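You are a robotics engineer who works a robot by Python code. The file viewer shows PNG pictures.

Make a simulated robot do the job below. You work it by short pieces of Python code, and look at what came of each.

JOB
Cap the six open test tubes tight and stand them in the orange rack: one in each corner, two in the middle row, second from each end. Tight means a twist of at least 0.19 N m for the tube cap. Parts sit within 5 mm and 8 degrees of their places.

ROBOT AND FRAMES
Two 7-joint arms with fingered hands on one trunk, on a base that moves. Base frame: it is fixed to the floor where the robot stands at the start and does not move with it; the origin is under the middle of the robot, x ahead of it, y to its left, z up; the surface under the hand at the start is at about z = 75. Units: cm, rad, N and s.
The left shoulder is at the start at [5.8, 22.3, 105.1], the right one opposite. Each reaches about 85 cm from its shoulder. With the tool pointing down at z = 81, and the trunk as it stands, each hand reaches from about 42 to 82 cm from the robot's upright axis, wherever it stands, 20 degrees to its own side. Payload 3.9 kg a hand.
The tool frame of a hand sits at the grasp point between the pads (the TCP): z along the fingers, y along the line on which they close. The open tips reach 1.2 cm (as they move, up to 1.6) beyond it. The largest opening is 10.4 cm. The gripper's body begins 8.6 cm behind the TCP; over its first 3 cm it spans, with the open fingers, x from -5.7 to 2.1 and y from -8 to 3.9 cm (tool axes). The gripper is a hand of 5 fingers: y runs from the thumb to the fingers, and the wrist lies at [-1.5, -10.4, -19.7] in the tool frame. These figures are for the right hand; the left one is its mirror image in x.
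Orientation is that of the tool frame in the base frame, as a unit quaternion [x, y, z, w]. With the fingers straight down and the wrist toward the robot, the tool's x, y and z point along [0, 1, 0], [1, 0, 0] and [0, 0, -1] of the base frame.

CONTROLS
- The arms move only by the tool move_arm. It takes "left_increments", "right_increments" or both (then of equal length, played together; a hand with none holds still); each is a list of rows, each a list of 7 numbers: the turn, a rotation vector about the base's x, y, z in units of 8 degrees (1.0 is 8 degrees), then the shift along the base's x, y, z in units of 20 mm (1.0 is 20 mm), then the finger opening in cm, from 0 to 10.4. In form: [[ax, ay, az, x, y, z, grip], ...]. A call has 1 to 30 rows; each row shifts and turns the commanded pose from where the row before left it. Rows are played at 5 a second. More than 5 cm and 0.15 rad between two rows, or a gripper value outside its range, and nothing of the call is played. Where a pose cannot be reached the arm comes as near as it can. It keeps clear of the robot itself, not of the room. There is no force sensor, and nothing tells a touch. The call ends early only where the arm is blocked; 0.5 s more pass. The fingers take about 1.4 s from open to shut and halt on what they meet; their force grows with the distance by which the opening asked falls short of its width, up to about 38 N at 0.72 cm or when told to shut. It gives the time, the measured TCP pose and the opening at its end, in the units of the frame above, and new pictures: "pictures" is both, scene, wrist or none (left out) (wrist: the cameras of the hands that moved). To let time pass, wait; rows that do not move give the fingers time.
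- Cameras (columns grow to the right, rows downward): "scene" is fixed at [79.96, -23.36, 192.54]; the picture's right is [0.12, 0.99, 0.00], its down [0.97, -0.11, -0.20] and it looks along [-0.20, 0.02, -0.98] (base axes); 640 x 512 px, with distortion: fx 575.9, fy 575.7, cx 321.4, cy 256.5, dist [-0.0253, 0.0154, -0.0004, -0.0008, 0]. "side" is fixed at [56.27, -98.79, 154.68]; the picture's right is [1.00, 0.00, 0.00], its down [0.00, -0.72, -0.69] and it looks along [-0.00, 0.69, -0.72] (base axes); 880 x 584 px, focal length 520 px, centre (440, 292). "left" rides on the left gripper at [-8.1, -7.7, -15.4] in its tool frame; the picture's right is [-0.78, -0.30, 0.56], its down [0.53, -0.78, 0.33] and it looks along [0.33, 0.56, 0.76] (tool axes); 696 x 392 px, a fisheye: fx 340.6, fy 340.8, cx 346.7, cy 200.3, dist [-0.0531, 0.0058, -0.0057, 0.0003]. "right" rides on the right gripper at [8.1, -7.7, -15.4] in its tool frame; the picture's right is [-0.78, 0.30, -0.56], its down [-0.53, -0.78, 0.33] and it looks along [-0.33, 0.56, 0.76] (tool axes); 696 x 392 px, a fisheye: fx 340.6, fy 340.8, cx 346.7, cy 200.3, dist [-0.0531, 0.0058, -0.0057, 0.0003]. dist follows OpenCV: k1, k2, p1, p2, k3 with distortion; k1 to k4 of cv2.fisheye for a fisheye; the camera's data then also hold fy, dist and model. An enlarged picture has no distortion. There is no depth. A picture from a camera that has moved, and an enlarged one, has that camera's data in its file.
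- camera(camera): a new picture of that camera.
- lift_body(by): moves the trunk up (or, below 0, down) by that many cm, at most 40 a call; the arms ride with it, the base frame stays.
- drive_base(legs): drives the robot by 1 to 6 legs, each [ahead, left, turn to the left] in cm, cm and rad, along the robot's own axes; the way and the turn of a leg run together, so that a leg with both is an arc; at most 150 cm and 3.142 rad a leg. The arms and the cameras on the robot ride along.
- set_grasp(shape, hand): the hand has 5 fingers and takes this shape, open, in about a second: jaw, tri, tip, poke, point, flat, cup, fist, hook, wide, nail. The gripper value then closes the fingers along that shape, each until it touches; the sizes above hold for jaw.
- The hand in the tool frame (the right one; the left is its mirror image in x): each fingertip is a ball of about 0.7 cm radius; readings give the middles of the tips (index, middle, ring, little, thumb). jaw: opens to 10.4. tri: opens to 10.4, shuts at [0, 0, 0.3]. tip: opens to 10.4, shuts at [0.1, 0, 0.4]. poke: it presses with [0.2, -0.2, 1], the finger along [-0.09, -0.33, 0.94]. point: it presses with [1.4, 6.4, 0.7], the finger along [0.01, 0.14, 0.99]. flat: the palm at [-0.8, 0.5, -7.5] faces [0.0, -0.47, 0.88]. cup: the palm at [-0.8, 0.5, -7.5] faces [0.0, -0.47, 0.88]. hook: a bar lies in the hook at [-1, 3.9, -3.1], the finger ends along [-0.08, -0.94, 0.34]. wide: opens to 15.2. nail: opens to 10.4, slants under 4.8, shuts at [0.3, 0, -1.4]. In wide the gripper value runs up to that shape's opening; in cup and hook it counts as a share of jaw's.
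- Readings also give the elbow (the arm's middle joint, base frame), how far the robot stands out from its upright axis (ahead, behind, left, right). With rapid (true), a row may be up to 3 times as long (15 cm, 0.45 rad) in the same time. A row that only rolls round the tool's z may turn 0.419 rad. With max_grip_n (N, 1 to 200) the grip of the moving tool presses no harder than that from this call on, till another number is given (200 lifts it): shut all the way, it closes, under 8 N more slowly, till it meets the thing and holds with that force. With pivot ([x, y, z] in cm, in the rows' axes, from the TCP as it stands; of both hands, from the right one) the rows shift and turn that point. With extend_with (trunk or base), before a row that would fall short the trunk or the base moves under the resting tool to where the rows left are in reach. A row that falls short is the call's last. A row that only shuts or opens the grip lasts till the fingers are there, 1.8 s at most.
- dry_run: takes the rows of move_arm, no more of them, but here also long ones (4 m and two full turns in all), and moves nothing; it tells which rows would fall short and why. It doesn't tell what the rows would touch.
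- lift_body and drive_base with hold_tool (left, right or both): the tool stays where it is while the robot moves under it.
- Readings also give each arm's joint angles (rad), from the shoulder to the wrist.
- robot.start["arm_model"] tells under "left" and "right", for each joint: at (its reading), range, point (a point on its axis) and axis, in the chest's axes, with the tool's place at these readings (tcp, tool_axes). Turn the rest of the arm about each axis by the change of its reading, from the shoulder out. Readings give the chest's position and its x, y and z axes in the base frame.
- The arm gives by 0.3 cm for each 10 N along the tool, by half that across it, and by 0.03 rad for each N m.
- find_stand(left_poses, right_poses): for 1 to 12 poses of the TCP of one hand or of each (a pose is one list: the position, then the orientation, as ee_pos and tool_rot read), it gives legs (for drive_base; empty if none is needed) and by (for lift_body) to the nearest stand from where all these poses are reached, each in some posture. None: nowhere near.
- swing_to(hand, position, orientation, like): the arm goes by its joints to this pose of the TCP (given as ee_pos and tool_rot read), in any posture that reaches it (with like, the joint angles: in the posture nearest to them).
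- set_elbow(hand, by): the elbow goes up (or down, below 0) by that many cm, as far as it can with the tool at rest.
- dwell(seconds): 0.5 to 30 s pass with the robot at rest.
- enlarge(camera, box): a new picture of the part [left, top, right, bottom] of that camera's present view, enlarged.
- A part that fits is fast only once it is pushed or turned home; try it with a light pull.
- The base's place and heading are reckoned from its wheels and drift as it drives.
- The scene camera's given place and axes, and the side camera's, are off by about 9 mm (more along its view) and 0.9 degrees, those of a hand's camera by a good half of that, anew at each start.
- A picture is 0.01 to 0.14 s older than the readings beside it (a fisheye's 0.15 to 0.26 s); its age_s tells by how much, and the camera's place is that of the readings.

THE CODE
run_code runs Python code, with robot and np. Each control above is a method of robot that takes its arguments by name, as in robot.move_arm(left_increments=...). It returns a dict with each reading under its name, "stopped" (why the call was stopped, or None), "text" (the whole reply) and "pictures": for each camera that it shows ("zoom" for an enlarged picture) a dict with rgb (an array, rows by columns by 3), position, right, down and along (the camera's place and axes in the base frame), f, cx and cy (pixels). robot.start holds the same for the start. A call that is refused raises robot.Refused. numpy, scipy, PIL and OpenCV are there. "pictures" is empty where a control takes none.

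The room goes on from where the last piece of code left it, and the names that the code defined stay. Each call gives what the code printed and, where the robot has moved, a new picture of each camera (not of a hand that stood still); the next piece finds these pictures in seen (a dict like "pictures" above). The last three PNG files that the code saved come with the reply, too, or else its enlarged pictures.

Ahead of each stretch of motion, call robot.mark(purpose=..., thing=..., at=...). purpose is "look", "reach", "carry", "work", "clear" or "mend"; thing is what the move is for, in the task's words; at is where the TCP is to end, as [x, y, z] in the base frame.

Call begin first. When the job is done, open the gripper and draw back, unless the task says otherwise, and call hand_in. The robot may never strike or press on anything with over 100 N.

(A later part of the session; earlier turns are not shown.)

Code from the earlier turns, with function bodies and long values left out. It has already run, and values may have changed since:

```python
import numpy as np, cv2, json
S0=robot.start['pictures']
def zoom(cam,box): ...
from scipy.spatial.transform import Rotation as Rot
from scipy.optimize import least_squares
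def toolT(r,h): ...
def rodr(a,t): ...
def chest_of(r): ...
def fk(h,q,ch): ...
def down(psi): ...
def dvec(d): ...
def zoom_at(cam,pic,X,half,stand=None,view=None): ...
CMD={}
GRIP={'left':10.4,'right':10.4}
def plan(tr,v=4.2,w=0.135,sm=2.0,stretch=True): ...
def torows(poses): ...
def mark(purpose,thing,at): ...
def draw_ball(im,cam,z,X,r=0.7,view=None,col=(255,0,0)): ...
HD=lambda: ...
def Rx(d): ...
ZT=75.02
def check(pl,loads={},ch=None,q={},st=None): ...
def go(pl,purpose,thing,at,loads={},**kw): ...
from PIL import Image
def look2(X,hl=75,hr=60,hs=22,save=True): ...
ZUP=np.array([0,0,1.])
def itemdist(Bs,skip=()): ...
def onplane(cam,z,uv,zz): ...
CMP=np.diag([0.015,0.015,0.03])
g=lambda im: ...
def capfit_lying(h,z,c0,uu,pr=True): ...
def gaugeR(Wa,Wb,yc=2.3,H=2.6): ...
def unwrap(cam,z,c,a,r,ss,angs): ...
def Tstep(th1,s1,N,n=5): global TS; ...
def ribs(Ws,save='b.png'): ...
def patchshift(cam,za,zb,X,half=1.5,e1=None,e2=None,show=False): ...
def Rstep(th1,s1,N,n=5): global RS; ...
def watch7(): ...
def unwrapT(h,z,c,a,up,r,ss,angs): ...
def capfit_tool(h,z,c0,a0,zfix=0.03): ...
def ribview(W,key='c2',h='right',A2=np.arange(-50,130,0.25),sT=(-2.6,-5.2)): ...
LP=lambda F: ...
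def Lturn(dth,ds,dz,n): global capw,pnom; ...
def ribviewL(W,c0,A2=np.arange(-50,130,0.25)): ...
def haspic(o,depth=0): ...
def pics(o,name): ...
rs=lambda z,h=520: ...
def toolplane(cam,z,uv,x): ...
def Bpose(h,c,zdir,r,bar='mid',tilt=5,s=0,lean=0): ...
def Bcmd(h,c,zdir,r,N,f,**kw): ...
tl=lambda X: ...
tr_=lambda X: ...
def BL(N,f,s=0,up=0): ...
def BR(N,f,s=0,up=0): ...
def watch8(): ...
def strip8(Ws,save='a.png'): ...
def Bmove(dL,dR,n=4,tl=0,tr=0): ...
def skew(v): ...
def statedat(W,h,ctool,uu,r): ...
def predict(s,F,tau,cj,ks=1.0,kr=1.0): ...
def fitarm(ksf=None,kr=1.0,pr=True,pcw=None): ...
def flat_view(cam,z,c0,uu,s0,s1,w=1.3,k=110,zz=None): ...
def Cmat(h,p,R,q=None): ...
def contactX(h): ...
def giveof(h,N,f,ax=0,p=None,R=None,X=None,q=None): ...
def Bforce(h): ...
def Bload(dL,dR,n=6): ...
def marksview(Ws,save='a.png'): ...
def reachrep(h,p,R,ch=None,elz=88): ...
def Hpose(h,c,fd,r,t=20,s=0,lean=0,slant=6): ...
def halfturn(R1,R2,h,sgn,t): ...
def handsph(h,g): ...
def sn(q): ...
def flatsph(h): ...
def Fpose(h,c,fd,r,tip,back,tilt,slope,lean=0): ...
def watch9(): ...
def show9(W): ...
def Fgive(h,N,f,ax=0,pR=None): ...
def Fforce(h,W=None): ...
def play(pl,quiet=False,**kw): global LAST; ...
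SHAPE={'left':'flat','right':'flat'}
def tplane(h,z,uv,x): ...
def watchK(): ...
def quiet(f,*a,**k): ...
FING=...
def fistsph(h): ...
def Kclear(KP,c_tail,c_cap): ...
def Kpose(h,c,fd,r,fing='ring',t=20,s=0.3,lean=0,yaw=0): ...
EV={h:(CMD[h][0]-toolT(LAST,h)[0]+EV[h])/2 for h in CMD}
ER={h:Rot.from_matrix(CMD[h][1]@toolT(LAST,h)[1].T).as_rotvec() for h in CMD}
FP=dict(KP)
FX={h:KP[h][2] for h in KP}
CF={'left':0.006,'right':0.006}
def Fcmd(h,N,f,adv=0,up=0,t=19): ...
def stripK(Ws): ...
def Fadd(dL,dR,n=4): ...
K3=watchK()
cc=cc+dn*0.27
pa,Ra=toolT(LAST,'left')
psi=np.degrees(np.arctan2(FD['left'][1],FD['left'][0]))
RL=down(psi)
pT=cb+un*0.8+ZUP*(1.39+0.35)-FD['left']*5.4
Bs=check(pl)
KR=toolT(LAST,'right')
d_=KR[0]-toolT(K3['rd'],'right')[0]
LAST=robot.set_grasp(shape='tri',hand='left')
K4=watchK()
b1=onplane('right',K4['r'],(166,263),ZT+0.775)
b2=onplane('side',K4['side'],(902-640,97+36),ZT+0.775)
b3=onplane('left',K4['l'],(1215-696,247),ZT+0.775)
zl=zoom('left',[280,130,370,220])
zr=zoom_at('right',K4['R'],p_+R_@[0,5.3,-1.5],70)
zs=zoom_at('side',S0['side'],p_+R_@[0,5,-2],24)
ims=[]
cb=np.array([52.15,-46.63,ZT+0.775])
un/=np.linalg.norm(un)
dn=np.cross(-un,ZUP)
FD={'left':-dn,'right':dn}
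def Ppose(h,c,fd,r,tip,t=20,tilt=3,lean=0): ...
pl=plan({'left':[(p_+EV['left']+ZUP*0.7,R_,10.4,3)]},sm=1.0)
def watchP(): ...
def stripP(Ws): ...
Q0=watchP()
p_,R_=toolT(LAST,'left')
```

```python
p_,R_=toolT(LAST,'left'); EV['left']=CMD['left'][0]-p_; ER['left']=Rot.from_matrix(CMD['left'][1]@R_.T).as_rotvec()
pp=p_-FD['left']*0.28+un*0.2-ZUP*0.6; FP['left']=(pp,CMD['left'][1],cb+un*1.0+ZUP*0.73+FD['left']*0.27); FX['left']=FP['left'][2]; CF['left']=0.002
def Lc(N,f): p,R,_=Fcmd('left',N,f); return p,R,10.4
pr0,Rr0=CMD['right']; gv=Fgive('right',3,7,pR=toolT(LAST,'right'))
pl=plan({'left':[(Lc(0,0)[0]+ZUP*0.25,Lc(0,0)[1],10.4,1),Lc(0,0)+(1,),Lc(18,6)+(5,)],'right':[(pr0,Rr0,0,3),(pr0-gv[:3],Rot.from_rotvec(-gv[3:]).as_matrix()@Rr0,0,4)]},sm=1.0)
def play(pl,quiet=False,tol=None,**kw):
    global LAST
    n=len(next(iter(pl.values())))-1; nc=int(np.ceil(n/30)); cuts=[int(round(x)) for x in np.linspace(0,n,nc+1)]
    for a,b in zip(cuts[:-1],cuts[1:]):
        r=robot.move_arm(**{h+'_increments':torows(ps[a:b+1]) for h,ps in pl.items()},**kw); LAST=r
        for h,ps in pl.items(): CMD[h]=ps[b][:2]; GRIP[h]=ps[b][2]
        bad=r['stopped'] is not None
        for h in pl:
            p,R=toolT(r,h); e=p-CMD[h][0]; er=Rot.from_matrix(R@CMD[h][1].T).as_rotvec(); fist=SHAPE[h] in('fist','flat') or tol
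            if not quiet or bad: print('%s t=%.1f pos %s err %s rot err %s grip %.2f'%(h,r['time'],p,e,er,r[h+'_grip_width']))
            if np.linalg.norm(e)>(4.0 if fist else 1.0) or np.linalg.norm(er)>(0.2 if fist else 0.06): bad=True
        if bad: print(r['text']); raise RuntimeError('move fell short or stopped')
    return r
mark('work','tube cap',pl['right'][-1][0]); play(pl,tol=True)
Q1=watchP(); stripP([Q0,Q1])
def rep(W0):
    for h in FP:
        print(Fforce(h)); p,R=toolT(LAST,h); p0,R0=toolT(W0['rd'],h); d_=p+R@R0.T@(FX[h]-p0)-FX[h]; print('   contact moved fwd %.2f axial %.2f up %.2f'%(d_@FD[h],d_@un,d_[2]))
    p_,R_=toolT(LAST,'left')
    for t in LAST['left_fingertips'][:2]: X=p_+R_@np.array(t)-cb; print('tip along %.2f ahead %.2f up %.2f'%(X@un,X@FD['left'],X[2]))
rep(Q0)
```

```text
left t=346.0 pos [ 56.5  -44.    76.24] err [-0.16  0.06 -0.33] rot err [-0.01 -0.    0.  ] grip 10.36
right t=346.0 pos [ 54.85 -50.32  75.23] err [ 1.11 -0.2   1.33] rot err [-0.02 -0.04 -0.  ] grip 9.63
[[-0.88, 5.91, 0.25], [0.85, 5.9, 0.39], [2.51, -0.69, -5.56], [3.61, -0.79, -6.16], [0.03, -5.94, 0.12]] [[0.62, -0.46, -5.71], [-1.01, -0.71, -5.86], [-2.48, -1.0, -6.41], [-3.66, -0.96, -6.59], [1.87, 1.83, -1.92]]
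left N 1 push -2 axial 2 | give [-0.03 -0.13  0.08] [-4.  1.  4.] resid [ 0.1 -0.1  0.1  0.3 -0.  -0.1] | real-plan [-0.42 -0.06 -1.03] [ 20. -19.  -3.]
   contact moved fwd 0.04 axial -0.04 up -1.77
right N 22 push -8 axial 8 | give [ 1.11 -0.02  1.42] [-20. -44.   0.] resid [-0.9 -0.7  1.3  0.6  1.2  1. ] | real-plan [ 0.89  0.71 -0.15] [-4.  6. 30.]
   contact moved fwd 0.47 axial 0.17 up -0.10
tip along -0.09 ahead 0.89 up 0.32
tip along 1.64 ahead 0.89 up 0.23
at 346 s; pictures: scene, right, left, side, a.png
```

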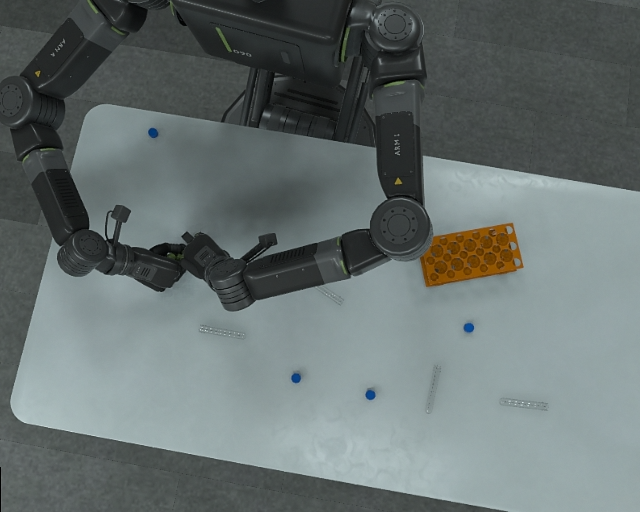

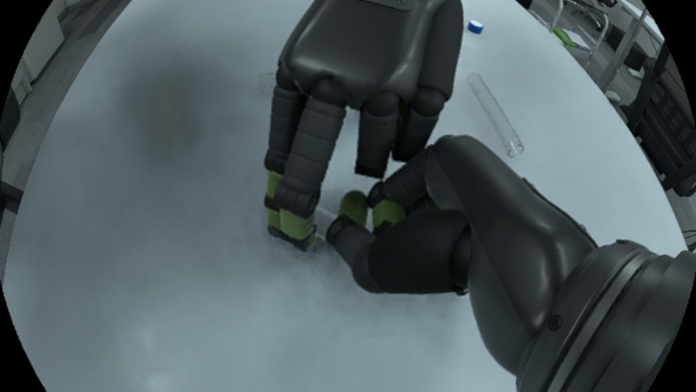

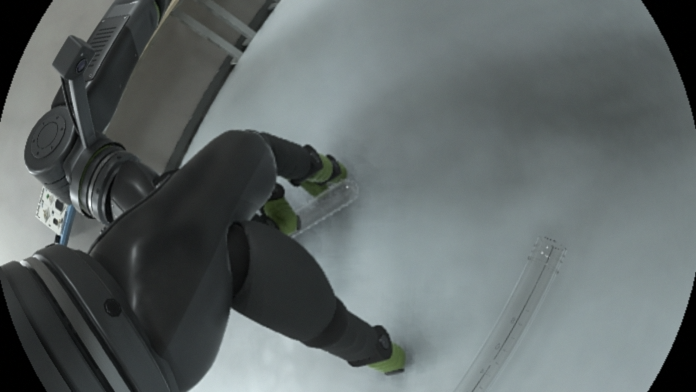

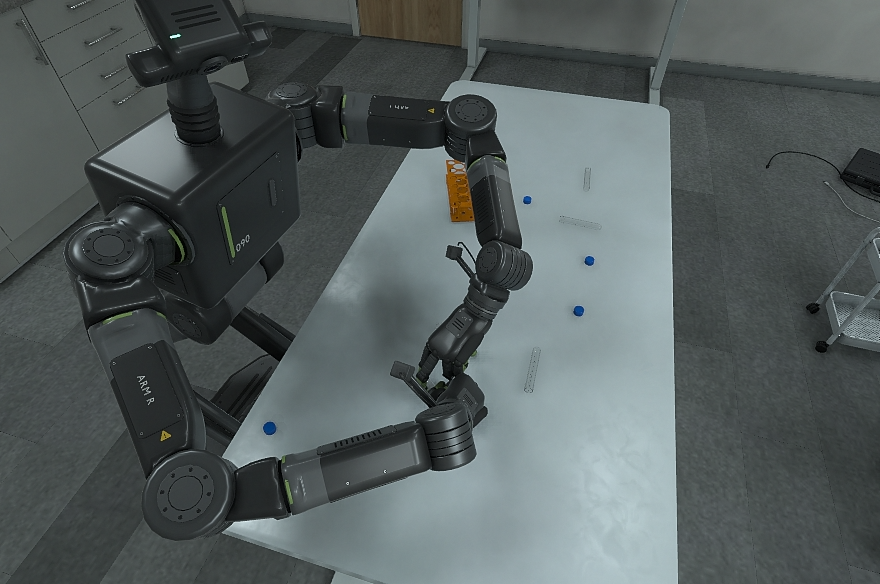

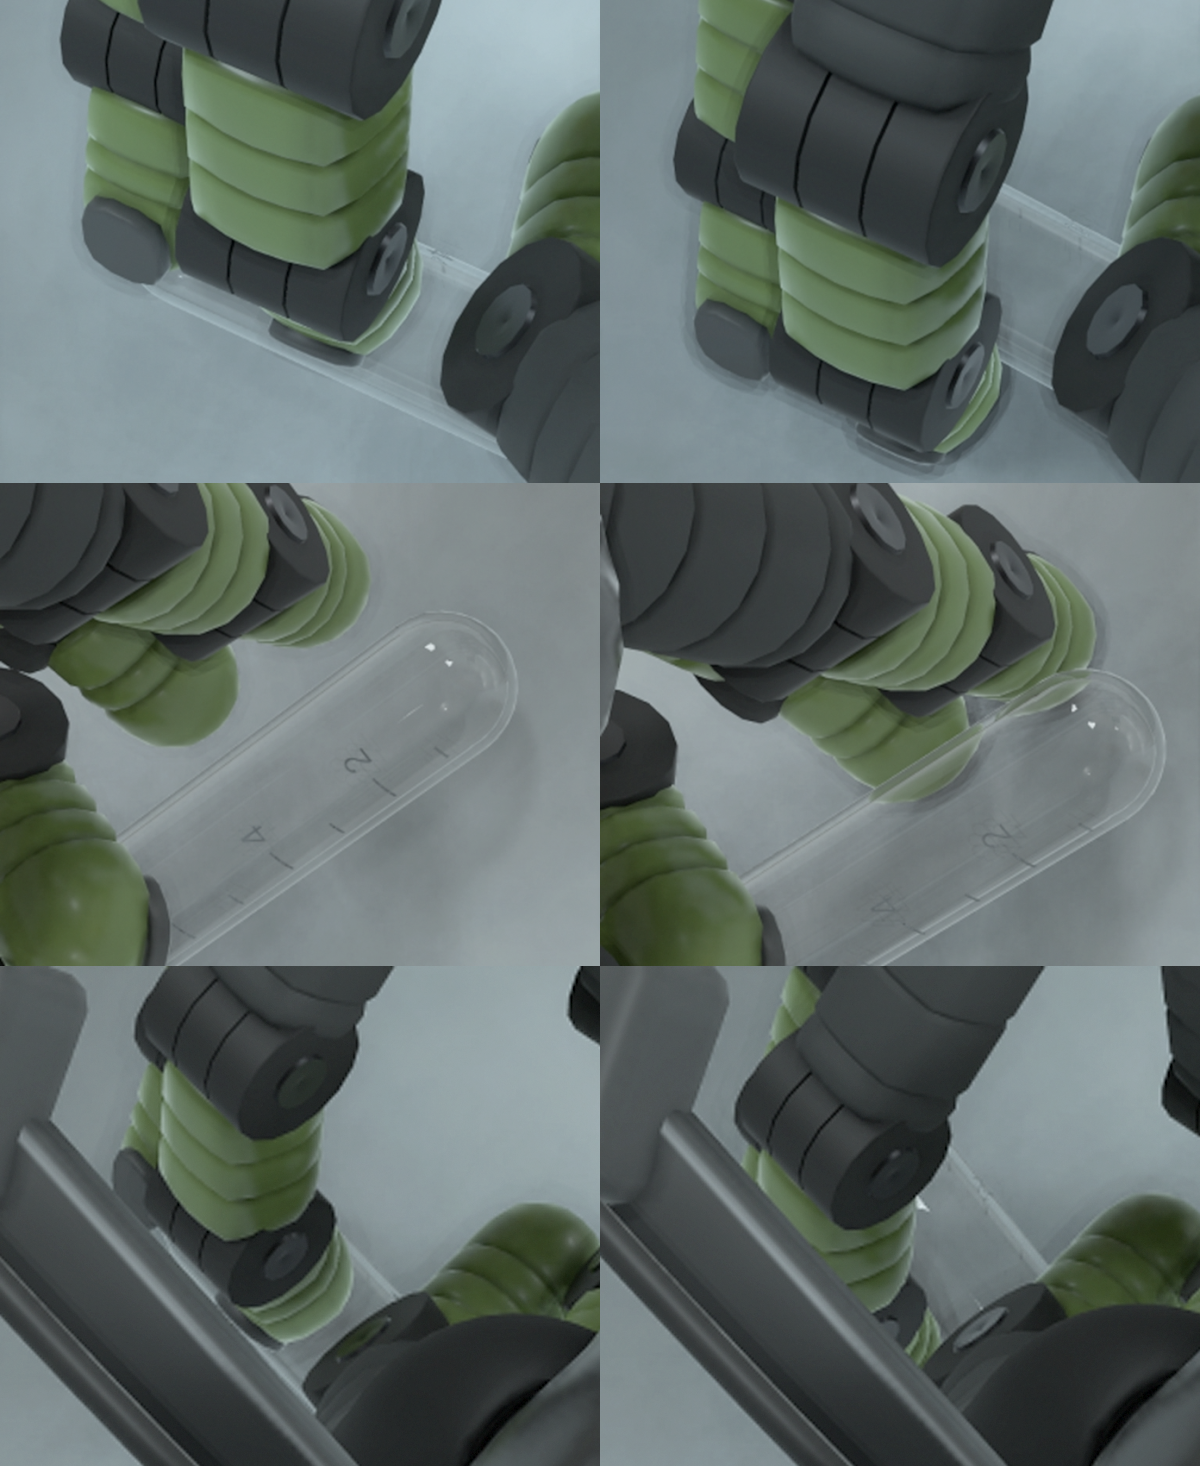

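```python
def sdat(W,h,X,W0):
    p,R=toolT(W['rd'],h); pc,Rc=W['cmd'][h]; q=np.array(W['rd'][h+'_joint angles']); _,_,ps,axs=fk(h,q,chest_of(W['rd']))
    J=np.vstack([np.cross(axs,p-ps).T,axs.T]); y=np.r_[p-pc,Rot.from_matrix(R@Rc.T).as_rotvec()]
    return dict(h=h,R=R,J=J,y=y,rc=R@np.array(X),grp=W0)
SD=[]
def add(n,h,X,grp): SD.append((n,sdat(globals()[n],h,X,grp)))
add('F0','left',None or (0,0,0),'FL0'); add('F0','right',(0,0,0),'FR0'); add('F1','left',(1.0,8.7,-3.0),'FL'); add('F1','right',(1.2,8.4,-3.6),'FR')
add('K0','left',(0,0,0),'KL0'); add('K0','right',(0,0,0),'KR0')
for n,s in(('K1',-0.3),('K2',-0.9),('K3',-0.9)): add(n,'left',(2.82,1.07+s*0.94-0.24,-4.24+s*0.34+0.66),'KL')
for n,s in(('K1',0.15),('K2',0),('K3',0),('K4',-0.1),('Q0',-0.1),('Q1',-0.3)): add(n,'right',(-2.97,1.07+s*0.94-0.22,-4.24+s*0.34+0.61),'KR')
for n,sr,sl in(('B0',0,0),('B1',0.49,0.19),('B2',0.89,0.51),('B3',1.11,0.94)): add(n,'right',(0.76,3.3,-5.95+sr),'BR'); add(n,'left',(0.95,3.6,-5.64+sl),'BL')
for n,s in SD: print(n,s['h'][0],s['y'][:3].round(2),(s['y'][3:]*1000).round(0),'chest',(chest_of(globals()[n]['rd'])[0]).round(2))
def fit2(scale=None,pr=True):
    grps=['FL','FR','KL','KR','BL','BR']; L=[s for n,s in SD if not s['grp'].endswith('0')]
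    def f(x):
        cj=np.r_[x[0],x[0],x[1],x[1],x[2],x[2],x[2]]*1e-5; off=x[4:40].reshape(6,6); o=[]; k=40
        for n,s in SD:
            gi=grps.index(s['grp'][:2]); pred=off[gi]*[1,1,1,.01,.01,.01]
            if not s['grp'].endswith('0'):
                F=x[k:k+3]*10; k+=3; M=np.cross(s['rc'],F); pred=pred+np.r_[s['R']@CMP@s['R'].T@F,0.0003*M]+s['J']@(cj*(s['J'].T@np.r_[F,M]))
            o+=list((pred-s['y'])/np.r_[[0.08]*3,[0.004]*3])
        o+=list(((off[:,:3]-np.array([[-0.2,0.15,-0.2],[0,-0.1,-0.1]]*3))/0.12).ravel())+list((off[:,3:]/0.3).ravel())
        o.append(0 if scale is None else (x[2]-scale)*100); o.append(x[3]); return np.array(o)
    r=least_squares(f,np.r_[1.1,0.5,2.2,0,np.zeros(36),np.tile([0,0,2.5],len(L))]); cov=np.linalg.inv(r.jac.T@r.jac); F=r.x[40:].reshape(-1,3)*10; sd=np.sqrt(np.diag(cov))
    print('wrist fixed',scale,'cj',r.x[:3].round(2),'+-',sd[:3].round(2),'chi2 %.1f'%(2*r.cost),'dof',len(r.fun)-len(r.x))
    if pr:
        for (n,s),F_,e in zip([(n,s) for n,s in SD if not s['grp'].endswith('0')],F,sd[40:].reshape(-1,3)*10): print('  ',n,s['h'][0],F_.round(1),e.round(1))
    return r
r_=fit2()
for sc in(0.5,1.5,2.25,3.5): r2=fit2(sc,False); print('    N at B3',(r2.x[-6:]*10).round(0))
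```

```text
F0 l [-0.2   0.2  -0.19] [ 2. -1.  1.] chest [ 15.94 -25.36 105.7 ]
F0 r [ 0.22 -0.19 -0.16] [ 3.  1. -3.] chest [ 15.94 -25.36 105.7 ]
F1 l [ 0.1  -0.11  0.79] [-46.   7.   9.] chest [ 15.73 -25.14 105.92]
F1 r [ 0.2  -0.09  0.52] [ 31. -10.  -4.] chest [ 15.73 -25.14 105.92]
K0 l [-0.14  0.09 -0.12] [-4. -5. -4.] chest [ 16.04 -25.3  105.62]
K0 r [ 0.08 -0.2  -0.11] [-0. -1. -1.] chest [ 16.04 -25.3  105.62]
K1 l [-0.31 -0.62  1.67] [-47. -22.  -3.] chest [ 15.54 -25.17 105.74]
K2 l [-0.18 -0.45  1.37] [-42. -27.   0.] chest [ 15.58 -25.18 105.72]
K3 l [-0.19 -0.46  1.4 ] [-41. -30.  -0.] chest [ 15.52 -25.14 105.63]
K1 r [ 0.56 -0.09  1.43] [-15. -56.   1.] chest [ 15.54 -25.17 105.74]
K2 r [ 0.68 -0.22  1.44] [-19. -50.  -3.] chest [ 15.58 -25.18 105.72]
K3 r [ 0.69 -0.18  1.42] [-16. -49.  -2.] chest [ 15.52 -25.14 105.63]
K4 r [ 0.79 -0.07  1.34] [-16. -47.   3.] chest [ 15.88 -25.2  105.74]
Q0 r [ 0.79 -0.08  1.34] [-18. -48.   4.] chest [ 15.88 -25.2  105.74]
Q1 r [ 1.11 -0.2   1.33] [-20. -44.  -0.] chest [ 15.92 -25.33 105.8 ]
B0 r [ 0.04 -0.17  0.87] [-43.   3.  -3.] chest [ 15.58 -25.07 105.61]
B0 l [-0.14  0.31  0.39] [ 25. -19.   5.] chest [ 15.58 -25.07 105.61]
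B1 r [0.18 0.28 0.81] [-28.  -9.   2.] chest [ 15.59 -25.17 105.78]
B1 l [-0.49 -0.03  0.62] [ 19. -15.   7.] chest [ 15.59 -25.17 105.78]
B2 r [0.28 0.41 1.09] [-30. -14.  12.] chest [ 15.63 -25.11 105.85]
B2 l [-0.51 -0.08  1.04] [ 13. -19.  -0.] chest [ 15.63 -25.11 105.85]
B3 r [0.65 0.65 1.86] [-46. -20.  10.] chest [ 15.26 -24.72 105.82]
B3 l [-0.42 -0.34  1.62] [ 20. -19.   6.] chest [ 15.26 -24.72 105.82]
wrist fixed None cj [0.46 0.98 1.86] +- [0.21 0.25 0.7 ] chi2 43.9 dof 79
   F1 l [ 2.4 -0.1 16.1] [1.3 2.5 1.5]
   F1 r [-0.4 -0.3 11.3] [1.5 2.  1.5]
   K1 l [-4.1 -3.4 35.2] [1.9 3.2 2.6]
   K2 l [-1.7  0.3 31.5] [2.  3.  2.4]
   K3 l [-2.1 -0.  31.9] [2.  3.  2.5]
   K1 r [-2.5  1.3 31.2] [3.4 1.8 2.5]
   K2 r [ 1.5 -1.4 29.6] [3.4 1.8 2.5]
   K3 r [ 2.4 -0.5 28.8] [3.4 1.8 2.5]
   K4 r [ 6.1  2.1 26.9] [3.4 1.8 2.5]
   Q0 r [ 5.8  2.  27.3] [3.4 1.8 2.5]
   Q1 r [14.1 -0.8 25.2] [3.4 1.8 2.6]
   B0 r [-2.6 -3.8 24.6] [2.2 2.4 2.6]
   B0 l [ 1.   6.4 15.2] [2.  2.4 2.4]
   B1 r [ 2.7  4.6 21.4] [2.3 2.5 2.7]
   B1 l [-3.9 -0.1 18.3] [1.9 2.6 2.5]
   B2 r [ 6.7  8.1 26.1] [2.6 2.8 2.9]
   B2 l [-3.3 -3.8 24. ] [2.  2.8 2.8]
   B3 r [ 9.7 11.8 42.5] [3.2 3.  3.5]
   B3 l [-4.  -4.9 35.8] [2.1 3.1 3.3]
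wrist fixed 0.5 cj [0.3  1.41 0.5 ] +- [0.18 0.14 0.01] chi2 47.5 dof 79
    N at B3 [11. 13. 41. -4. -4. 35.]
wrist fixed 1.5 cj [0.42 1.09 1.5 ] +- [0.18 0.14 0.01] chi2 44.1 dof 79
    N at B3 [10. 12. 42. -4. -5. 36.]
wrist fixed 2.25 cj [0.52 0.87 2.25] +- [0.18 0.14 0.01] chi2 44.2 dof 79
    N at B3 [ 9. 11. 43. -4. -5. 36.]
wrist fixed 3.5 cj [0.73 0.51 3.5 ] +- [0.18 0.14 0.01] chi2 48.9 dof 79
    N at B3 [ 7.  9. 43. -4. -5. 36.]
at 346 s; pictures: none, as the robot has not moved
```

```python
CJ=np.array([0.55,0.55,0.92,0.92,1.95,1.95,1.95])*1e-5
b2=None; z=Q1['l']; b3=onplane('left',z,((1085-600)*696/600,(750-483)*696/600+60),ZT+0.9); print(b3,cb)
cb=np.array([b3[0],b3[1],ZT+0.775]); cc=cc+dn*0.2; un=(cc-cb)*[1,1,0]; print(np.linalg.norm(un)); un/=np.linalg.norm(un); dn=np.cross(-un,ZUP); FD={'left':-dn,'right':dn}; print(np.degrees(np.arctan2(un[1],un[0])))
def Kpose(h,c,fd,r,fing='mid',t=0,s=0.0,lean=15,yaw=0,pd=None):
    """fist, palm down, fingers toward fd turned by yaw; a middle link rests on the cylinder; slope t, low side toward the push pd"""
    pd=fd if pd is None else pd; psi=np.degrees(np.arctan2(fd[1],fd[0])); sg=1 if h=='right' else -1; sl=np.radians(20); ax=np.array([0,np.cos(sl),np.sin(sl)]); F_=FING[fing]
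    Q=rodr(np.cross(ZUP,pd),np.radians(t)); n=Q@ZUP; R=Q@down(psi+yaw)@Rx(-20)@rodr(ax,np.radians(lean*sg))
    return c+n*(r+F_[4])-R@((np.array(F_[1])+F_[2])/2*[sg,1,1]+ax*s),R,c+n*r
pa,Ra=toolT(LAST,'right'); q=Ra.T@(cc-pa); print('cap in right tool',q, 'from ring link centre',q-(np.array(FING['ring'][1])+FING['ring'][2])/2)
Qr=rodr(np.cross(ZUP,dn),np.radians(-15)); Rn=Qr@Ra; pn=cc+Qr@(pa-cc)
for fing,lL,yw,a0 in(('mid',12,40,0.4),('mid',14,30,0.4),('mid',14,50,0.5),('ring',16,30,0.4)):
    K_={'left':Kpose('left',cb+un*a0,-dn,0.775,fing,t=1,s=0.35,lean=lL,yaw=yw),'right':(pn,Rn,0)}; print(fing,lL,yw,Kclear(K_,cb,cc)); print([reachrep(h,*K_[h][:2])[:80] for h in K_])
print('natural layout')
for lean,yw in((15,45),(15,50),(18,45)):
    c0=np.array([50,-30,ZT+0.775]); u_=dvec(68); f_=dvec(-22); c1=c0+u_*8.8+ZUP*0.2
    K_={'left':Kpose('left',c1,f_,0.98,t=4,s=-0.3,lean=lean-3,yaw=-yw,pd=-f_),'right':Kpose('right',c0+u_*0.5,f_,0.775,t=1,s=0.35,lean=lean,yaw=yw)}; print(lean,yw,Kclear(K_,c0,c1)); print([reachrep(h,*K_[h][:2])[:80] for h in K_])
```

```text
[ 52.73 -45.85  75.92] [ 52.15 -46.63  75.8 ]
8.965718947714617
-54.517257476444975
cap in right tool [-3.24  0.04 -2.76] from ring link centre [-0.6  -1.03  1.47]
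mid 12 40 
  left table 0.28(43) i 0.94/8.19 m -0.01/6.52 r 0.13/5.50 l 1.47/5.36 th 1.39/9.00
  right table 1.72(33) i 1.59/2.30 m 0.65/0.73 r 0.35/0.14 l 0.89/0.59 th 0.56/3.21
  gap 0.26 (23,40)
[' [00 m 0.76 q [ 1.15  0.57 -1.34  1.75  1.65 -0.69 -0.48] el [56. -1. 90.]] [01 ', ' [00 m 0.86 q [ 1.11  0.7  -1.1   1.47  2.01 -1.1  -0.68] el [ 23. -74.  90.]] [']
mid 14 30 
  left table 0.40(43) i 0.96/8.43 m -0.01/6.69 r -0.03/5.41 l 1.04/4.86 th 1.41/9.00
  right table 1.72(33) i 1.59/2.30 m 0.65/0.73 r 0.35/0.14 l 0.89/0.59 th 0.56/3.21
  gap 0.09 (22,40)
[' [00 m 0.90 q [ 1.19  0.52 -1.34  1.61  1.91 -0.86 -0.76] el [57. -2. 90.]] [01 ', ' [00 m 0.86 q [ 1.11  0.7  -1.1   1.47  2.01 -1.1  -0.68] el [ 23. -74.  90.]] [']
mid 14 50 
  left table 0.38(43) i 0.97/7.80 m -0.01/6.26 r 0.22/5.56 l 1.73/5.78 th 1.41/8.95
  right table 1.72(33) i 1.59/2.30 m 0.65/0.73 r 0.35/0.14 l 0.89/0.59 th 0.56/3.21
  gap 0.39 (23,40)
[' [00 m 0.67 q [ 1.12  0.6  -1.35  1.84  1.37 -0.6  -0.11] el [56.  1. 89.]] [01 ', ' [00 m 0.86 q [ 1.11  0.7  -1.1   1.47  2.01 -1.1  -0.68] el [ 23. -74.  90.]] [']
ring 16 30 
  left table 0.53(43) i 2.13/9.00 m 0.54/8.02 r -0.02/6.58 l 0.16/5.85 th 3.10/9.00
  right table 1.72(33) i 1.59/2.30 m 0.65/0.73 r 0.35/0.14 l 0.89/0.59 th 0.56/3.21
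  gap 0.54 (32,40)
[' [00 m 0.85 q [ 1.11  0.51 -1.25  1.66  1.82 -0.91 -0.67] el [56. -2. 88.]] [01 ', ' [00 m 0.86 q [ 1.11  0.7  -1.1   1.47  2.01 -1.1  -0.68] el [ 23. -74.  90.]] [']
natural layout
15 45 
  left table 0.51(43) i 0.84/0.93 m 0.21/-0.00 r 0.98/0.62 l 2.33/2.01 th 0.14/1.35
  right table 0.52(43) i 0.70/5.36 m -0.01/6.15 r 0.52/7.88 l 1.87/9.00 th 0.48/4.29
  gap 0.85 (40,40)
[' [00 m 0.13 q [-0.21  1.04 -0.16  2.39  1.04 -0.54 -0.06] el [35. 22. 89.]] [01 ', ' [00 m 0.29 q [ 1.16  0.46 -1.7   2.22  0.08 -0.97  1.42] el [ 29. -69.  89.]]']
15 50 
  left table 0.50(43) i 0.86/0.95 m 0.21/-0.00 r 0.98/0.63 l 2.33/1.99 th 0.37/1.35
  right table 0.52(43) i 0.75/5.43 m -0.01/6.08 r 0.54/7.73 l 1.90/9.00 th 0.70/4.50
  gap 1.13 (40,40)
[' [00 m 0.16 q [-0.17  1.05 -0.15  2.35  1.24 -0.58 -0.26] el [36. 21. 89.]] [01 ', ' [00 m 0.31 q [ 1.16  0.5  -1.67  2.21  0.17 -0.86  1.3 ] el [ 28. -70.  89.]] [']
18 45 
  left table 0.67(43) i 0.92/0.99 m 0.21/-0.00 r 0.91/0.56 l 2.25/1.93 th 0.27/1.44
  right table 0.69(43) i 0.78/5.40 m -0.01/6.15 r 0.45/7.86 l 1.79/9.00 th 0.57/4.29
  gap 0.79 (40,40)
[' [00 m 0.14 q [-0.2   1.04 -0.15  2.37  1.13 -0.54 -0.09] el [35. 21. 89.]] [01 ', ' [00 m 0.29 q [ 1.16  0.48 -1.69  2.22  0.09 -0.92  1.44] el [ 29. -69.  89.]] [']
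at 346 s; pictures: none, as the robot has not moved
```

```python
KP={'left':Kpose('left',cb+un*0.5,-dn,0.775,'mid',t=1,s=0.35,lean=17,yaw=45),'right':Kpose('right',cc,dn,0.98,'mid',t=4,s=0.35,lean=15,yaw=48)}; print(Kclear(KP,cb,cc)); print([reachrep(h,*KP[h][:2])[:80] for h in KP])
pl_,Rl_=CMD['left']; pa,Ra=toolT(LAST,'right'); pa=pa+EV['right']
wl=[(pl_+ZUP*2.5+FD['left']*0.4-un*0.3,Rl_,10.4,2),(KP['left'][0]+ZUP*7.0-un*3.0,KP['left'][1],10.4)]
wr=[(CMD['right'][0],CMD['right'][1],0,1),(pa+ZUP*0.1,Ra,0,4),(pa+ZUP*1.5,Ra,0,1),(KP['right'][0]+ZUP*4.0+un*2.5-dn*1.0,KP['right'][1],0)]
pl=plan({'left':wl,'right':wr},sm=1.5,stretch=False); Bs=check(pl); itemdist(Bs); print([round((b[:,2]-b[:,3]-ZT).min(),1) for b,a in Bs['left']])
```

```text
left table 0.56(43) i 1.01/7.93 m -0.01/6.34 r 0.06/5.47 l 1.49/5.49 th 1.47/9.00
  right table 1.10(43) i 1.01/1.02 m 0.21/-0.00 r 0.92/0.57 l 2.30/1.99 th 0.77/1.50
  gap 3.39 (23,40)
[' [00 m 0.75 q [ 1.14  0.58 -1.34  1.77  1.62 -0.66 -0.33] el [56. -0. 89.]] [01 ', ' [00 m 0.55 q [ 1.34  0.53 -1.36  1.05  2.26 -1.46 -1.31] el [ 30. -71.  94.]] [']
left: arm-table 15.4 hand-table 0.3 rack 18.1(row 6) joint margin 0.54(j4) maxdq 0.14 ikerr 0.000 end q [ 1.83  0.63 -2.03  1.98  2.2  -0.23 -0.47] elbow [ 60.  -0. 107.]
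right: arm-table 10.6 hand-table -0.4 rack 46.2(row 6) joint margin 0.38(j6) maxdq 0.18 ikerr 0.000 end q [ 1.32  0.51 -1.13  1.    2.12 -1.63 -1.24] elbow [ 30. -71.  94.]
left-right clearance [-0.1 -0.1  0.4  1.   1.4  1.9  2.1  2.5  3.8  4.9  5.4  5.9  6.3  6.3]
left to loose parts 2.5 (row 0)
right to loose parts 9.7 (row 5)
[np.float64(0.3), np.float64(0.8), np.float64(1.9), np.float64(2.7), np.float64(2.7), np.float64(2.7), np.float64(2.6), np.float64(2.7), np.float64(2.7), np.float64(2.8), np.float64(2.9), np.float64(2.9), np.float64(2.9), np.float64(2.9)]
at 346 s; pictures: none, as the robot has not moved
```

```python
go(pl,'work','tube cap',KP['right'][0],tol=True)
LAST=robot.set_grasp(shape='fist',hand='left'); GRIP['left']=0.0; SHAPE['left']='fist'
Z=look2((cc+cb)/2,hl=90,hr=90,hs=20)
```

```text
rows 13 | every row is in reach
left t=348.9 pos [ 49.22 -42.91  80.53] err [-0.09  0.16 -0.3 ] rot err [-0.   -0.01  0.  ] grip 10.35
right t=348.9 pos [ 56.59 -56.05  78.23] err [ 0.12 -0.06 -0.08] rot err [ 0. -0.  0.] grip 9.63
at 351 s; pictures: scene, right, left, side, a.png, b.png
```

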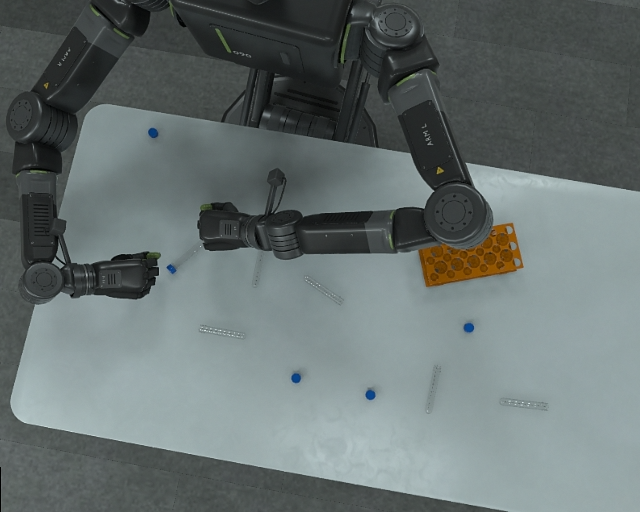

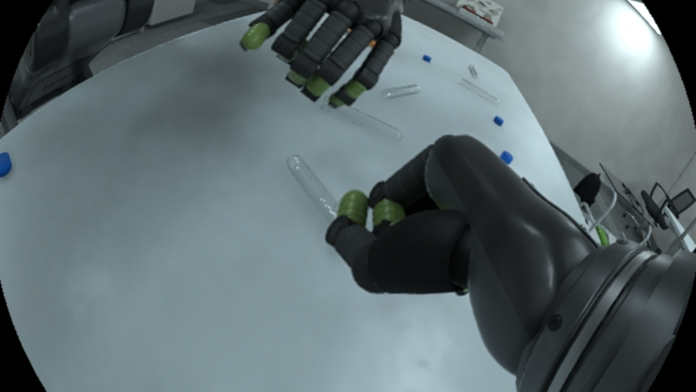

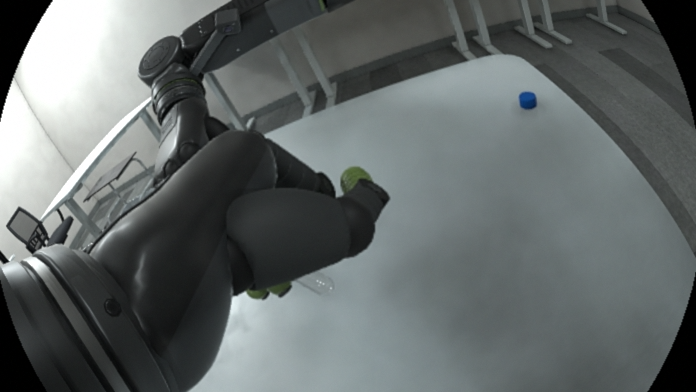

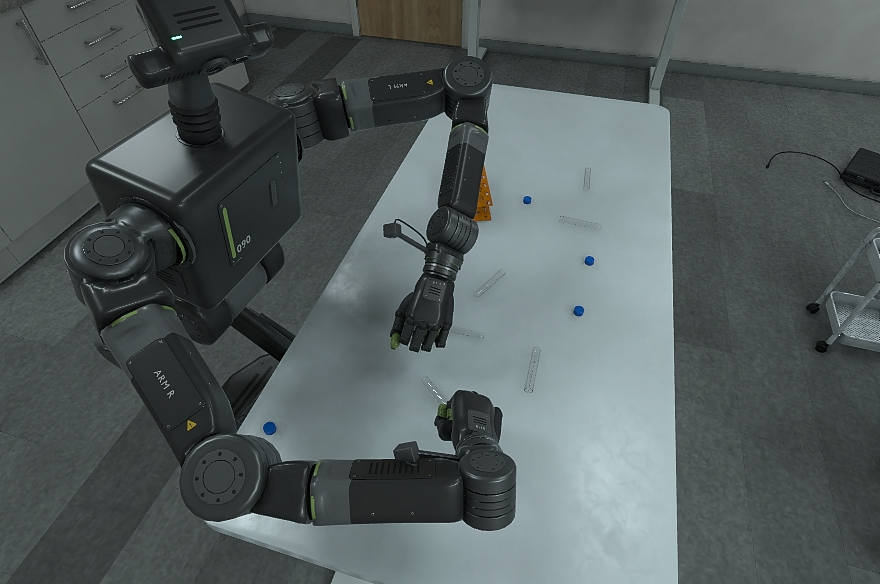

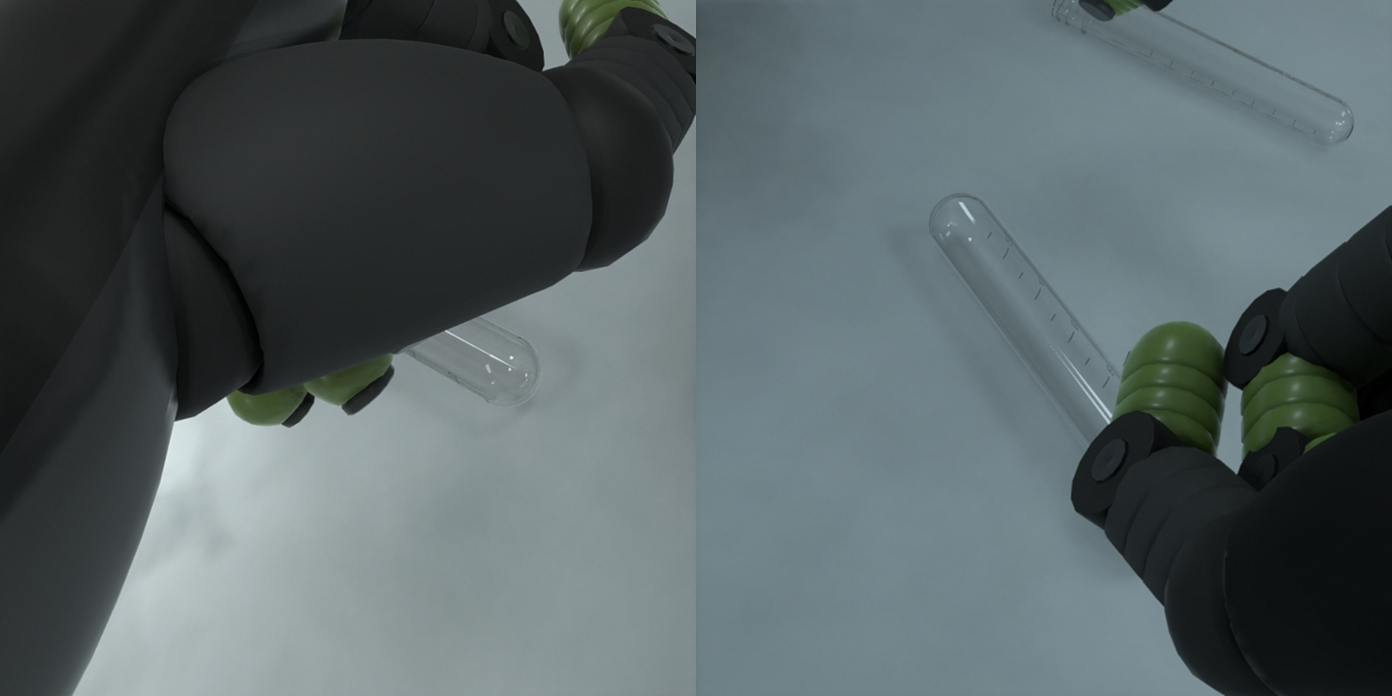

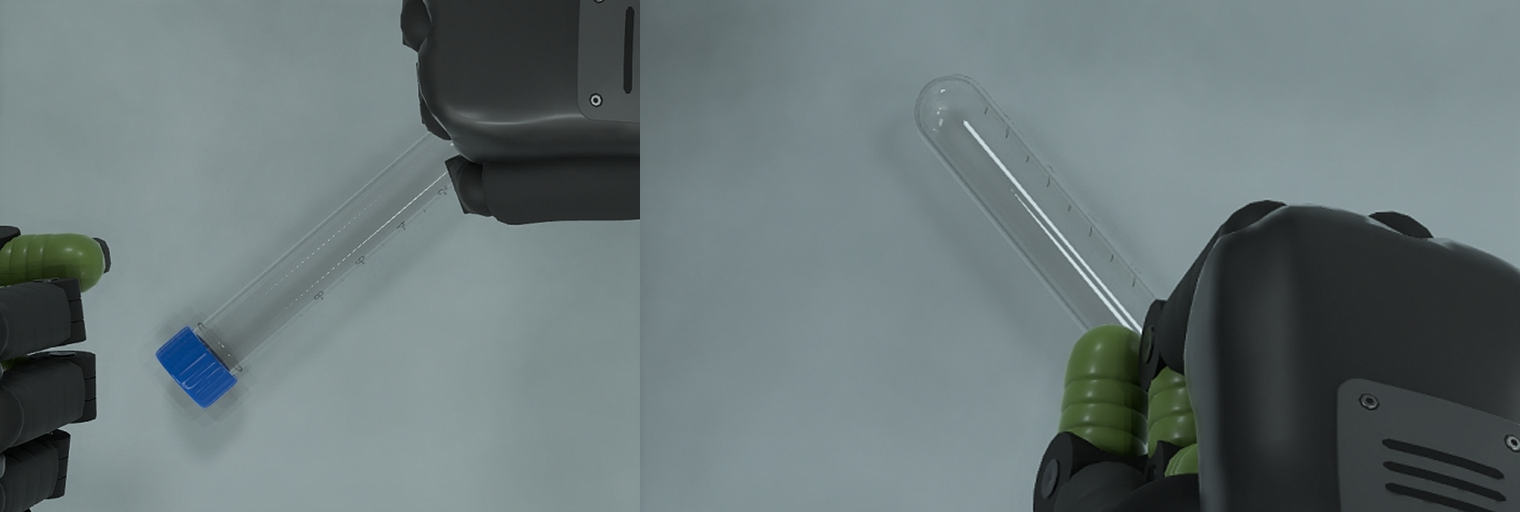

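```python
b1=onplane('right',Z['right'],(960-696,223),ZT+0.775); b2=onplane('side',Z['side'],(950-640,108+36),ZT+0.775); b3=onplane('left',Z['left'],(503,370),ZT+0.775); print(b1,b2,b3)
c3,a3,im3=capfit_lying('scene',Z['scene'],onplane('scene',Z['scene'],(197,367),ZT+0.98),un)
cb=(b1+b2+b3)/3; cc=c3.copy(); un=(cc-cb)*[1,1,0]; print(np.linalg.norm(un)); un/=np.linalg.norm(un); dn=np.cross(-un,ZUP); FD={'left':-dn,'right':dn}
KP={'left':Kpose('left',cb+un*0.6,-dn,0.775,'mid',t=1,s=0.35,lean=17,yaw=45),'right':Kpose('right',cc-un*0.05,dn,0.98,'mid',t=4,s=0.35,lean=15,yaw=48)}
EV={'left':np.array([0.14,-0.14,0.22]),'right':np.array([-0.1,0.14,0.11])}
pl=plan({h:[(KP[h][0]+EV[h]+ZUP*2.0,KP[h][1],None,4),(KP[h][0]+EV[h]+ZUP*0.6,KP[h][1],None,2)] for h in KP},sm=1.5); Bs=check(pl)
go(pl,'work','tube cap',KP['right'][0]); K0=watchK(); show9(K0)
```

```text
[ 52.86 -46.11  75.8 ] [ 52.69 -45.91  75.8 ] [ 52.85 -46.16  75.8 ]
scene cap [ 57.89 -53.11  75.99] dir -53.5 cost 4.1
8.692475473152875
left: arm-table 9.2 hand-table 1.4 rack 14.3(row 8) joint margin 0.52(j3) maxdq 0.04 ikerr 0.000 end q [ 1.62  0.55 -1.95  1.78  2.21 -0.26 -0.61] elbow [ 61.  -3. 101.]
right: arm-table 9.8 hand-table 1.8 rack 49.6(row 6) joint margin 0.38(j6) maxdq 0.02 ikerr 0.000 end q [ 1.24  0.51 -1.12  1.1   2.08 -1.55 -1.22] elbow [ 30. -71.  92.]
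left-right clearance [9.2 8.7 7.3 5.7 4.3 3.1 2.8 2.8 2.8]
rows 8 | every row is in reach
left t=353.0 pos [ 51.25 -45.8   74.26] err [-0.06  0.16 -0.39] rot err [-0. -0.  0.] grip 0.01
right t=353.0 pos [ 55.66 -53.24  74.82] err [ 0.   -0.08 -0.2 ] rot err [ 0.  0. -0.] grip 9.63
[[-0.58, -0.54, -5.66], [0.81, -0.74, -5.78], [2.49, -0.95, -6.29], [3.7, -0.99, -6.75], [-2.09, 1.81, -2.05]] [[0.62, -0.46, -5.71], [-1.01, -0.71, -5.86], [-2.47, -1.02, -6.33], [-3.66, -0.96, -6.59], [1.87, 1.83, -1.92]]
at 353 s; pictures: scene, right, left, side, a.png, b.png
```

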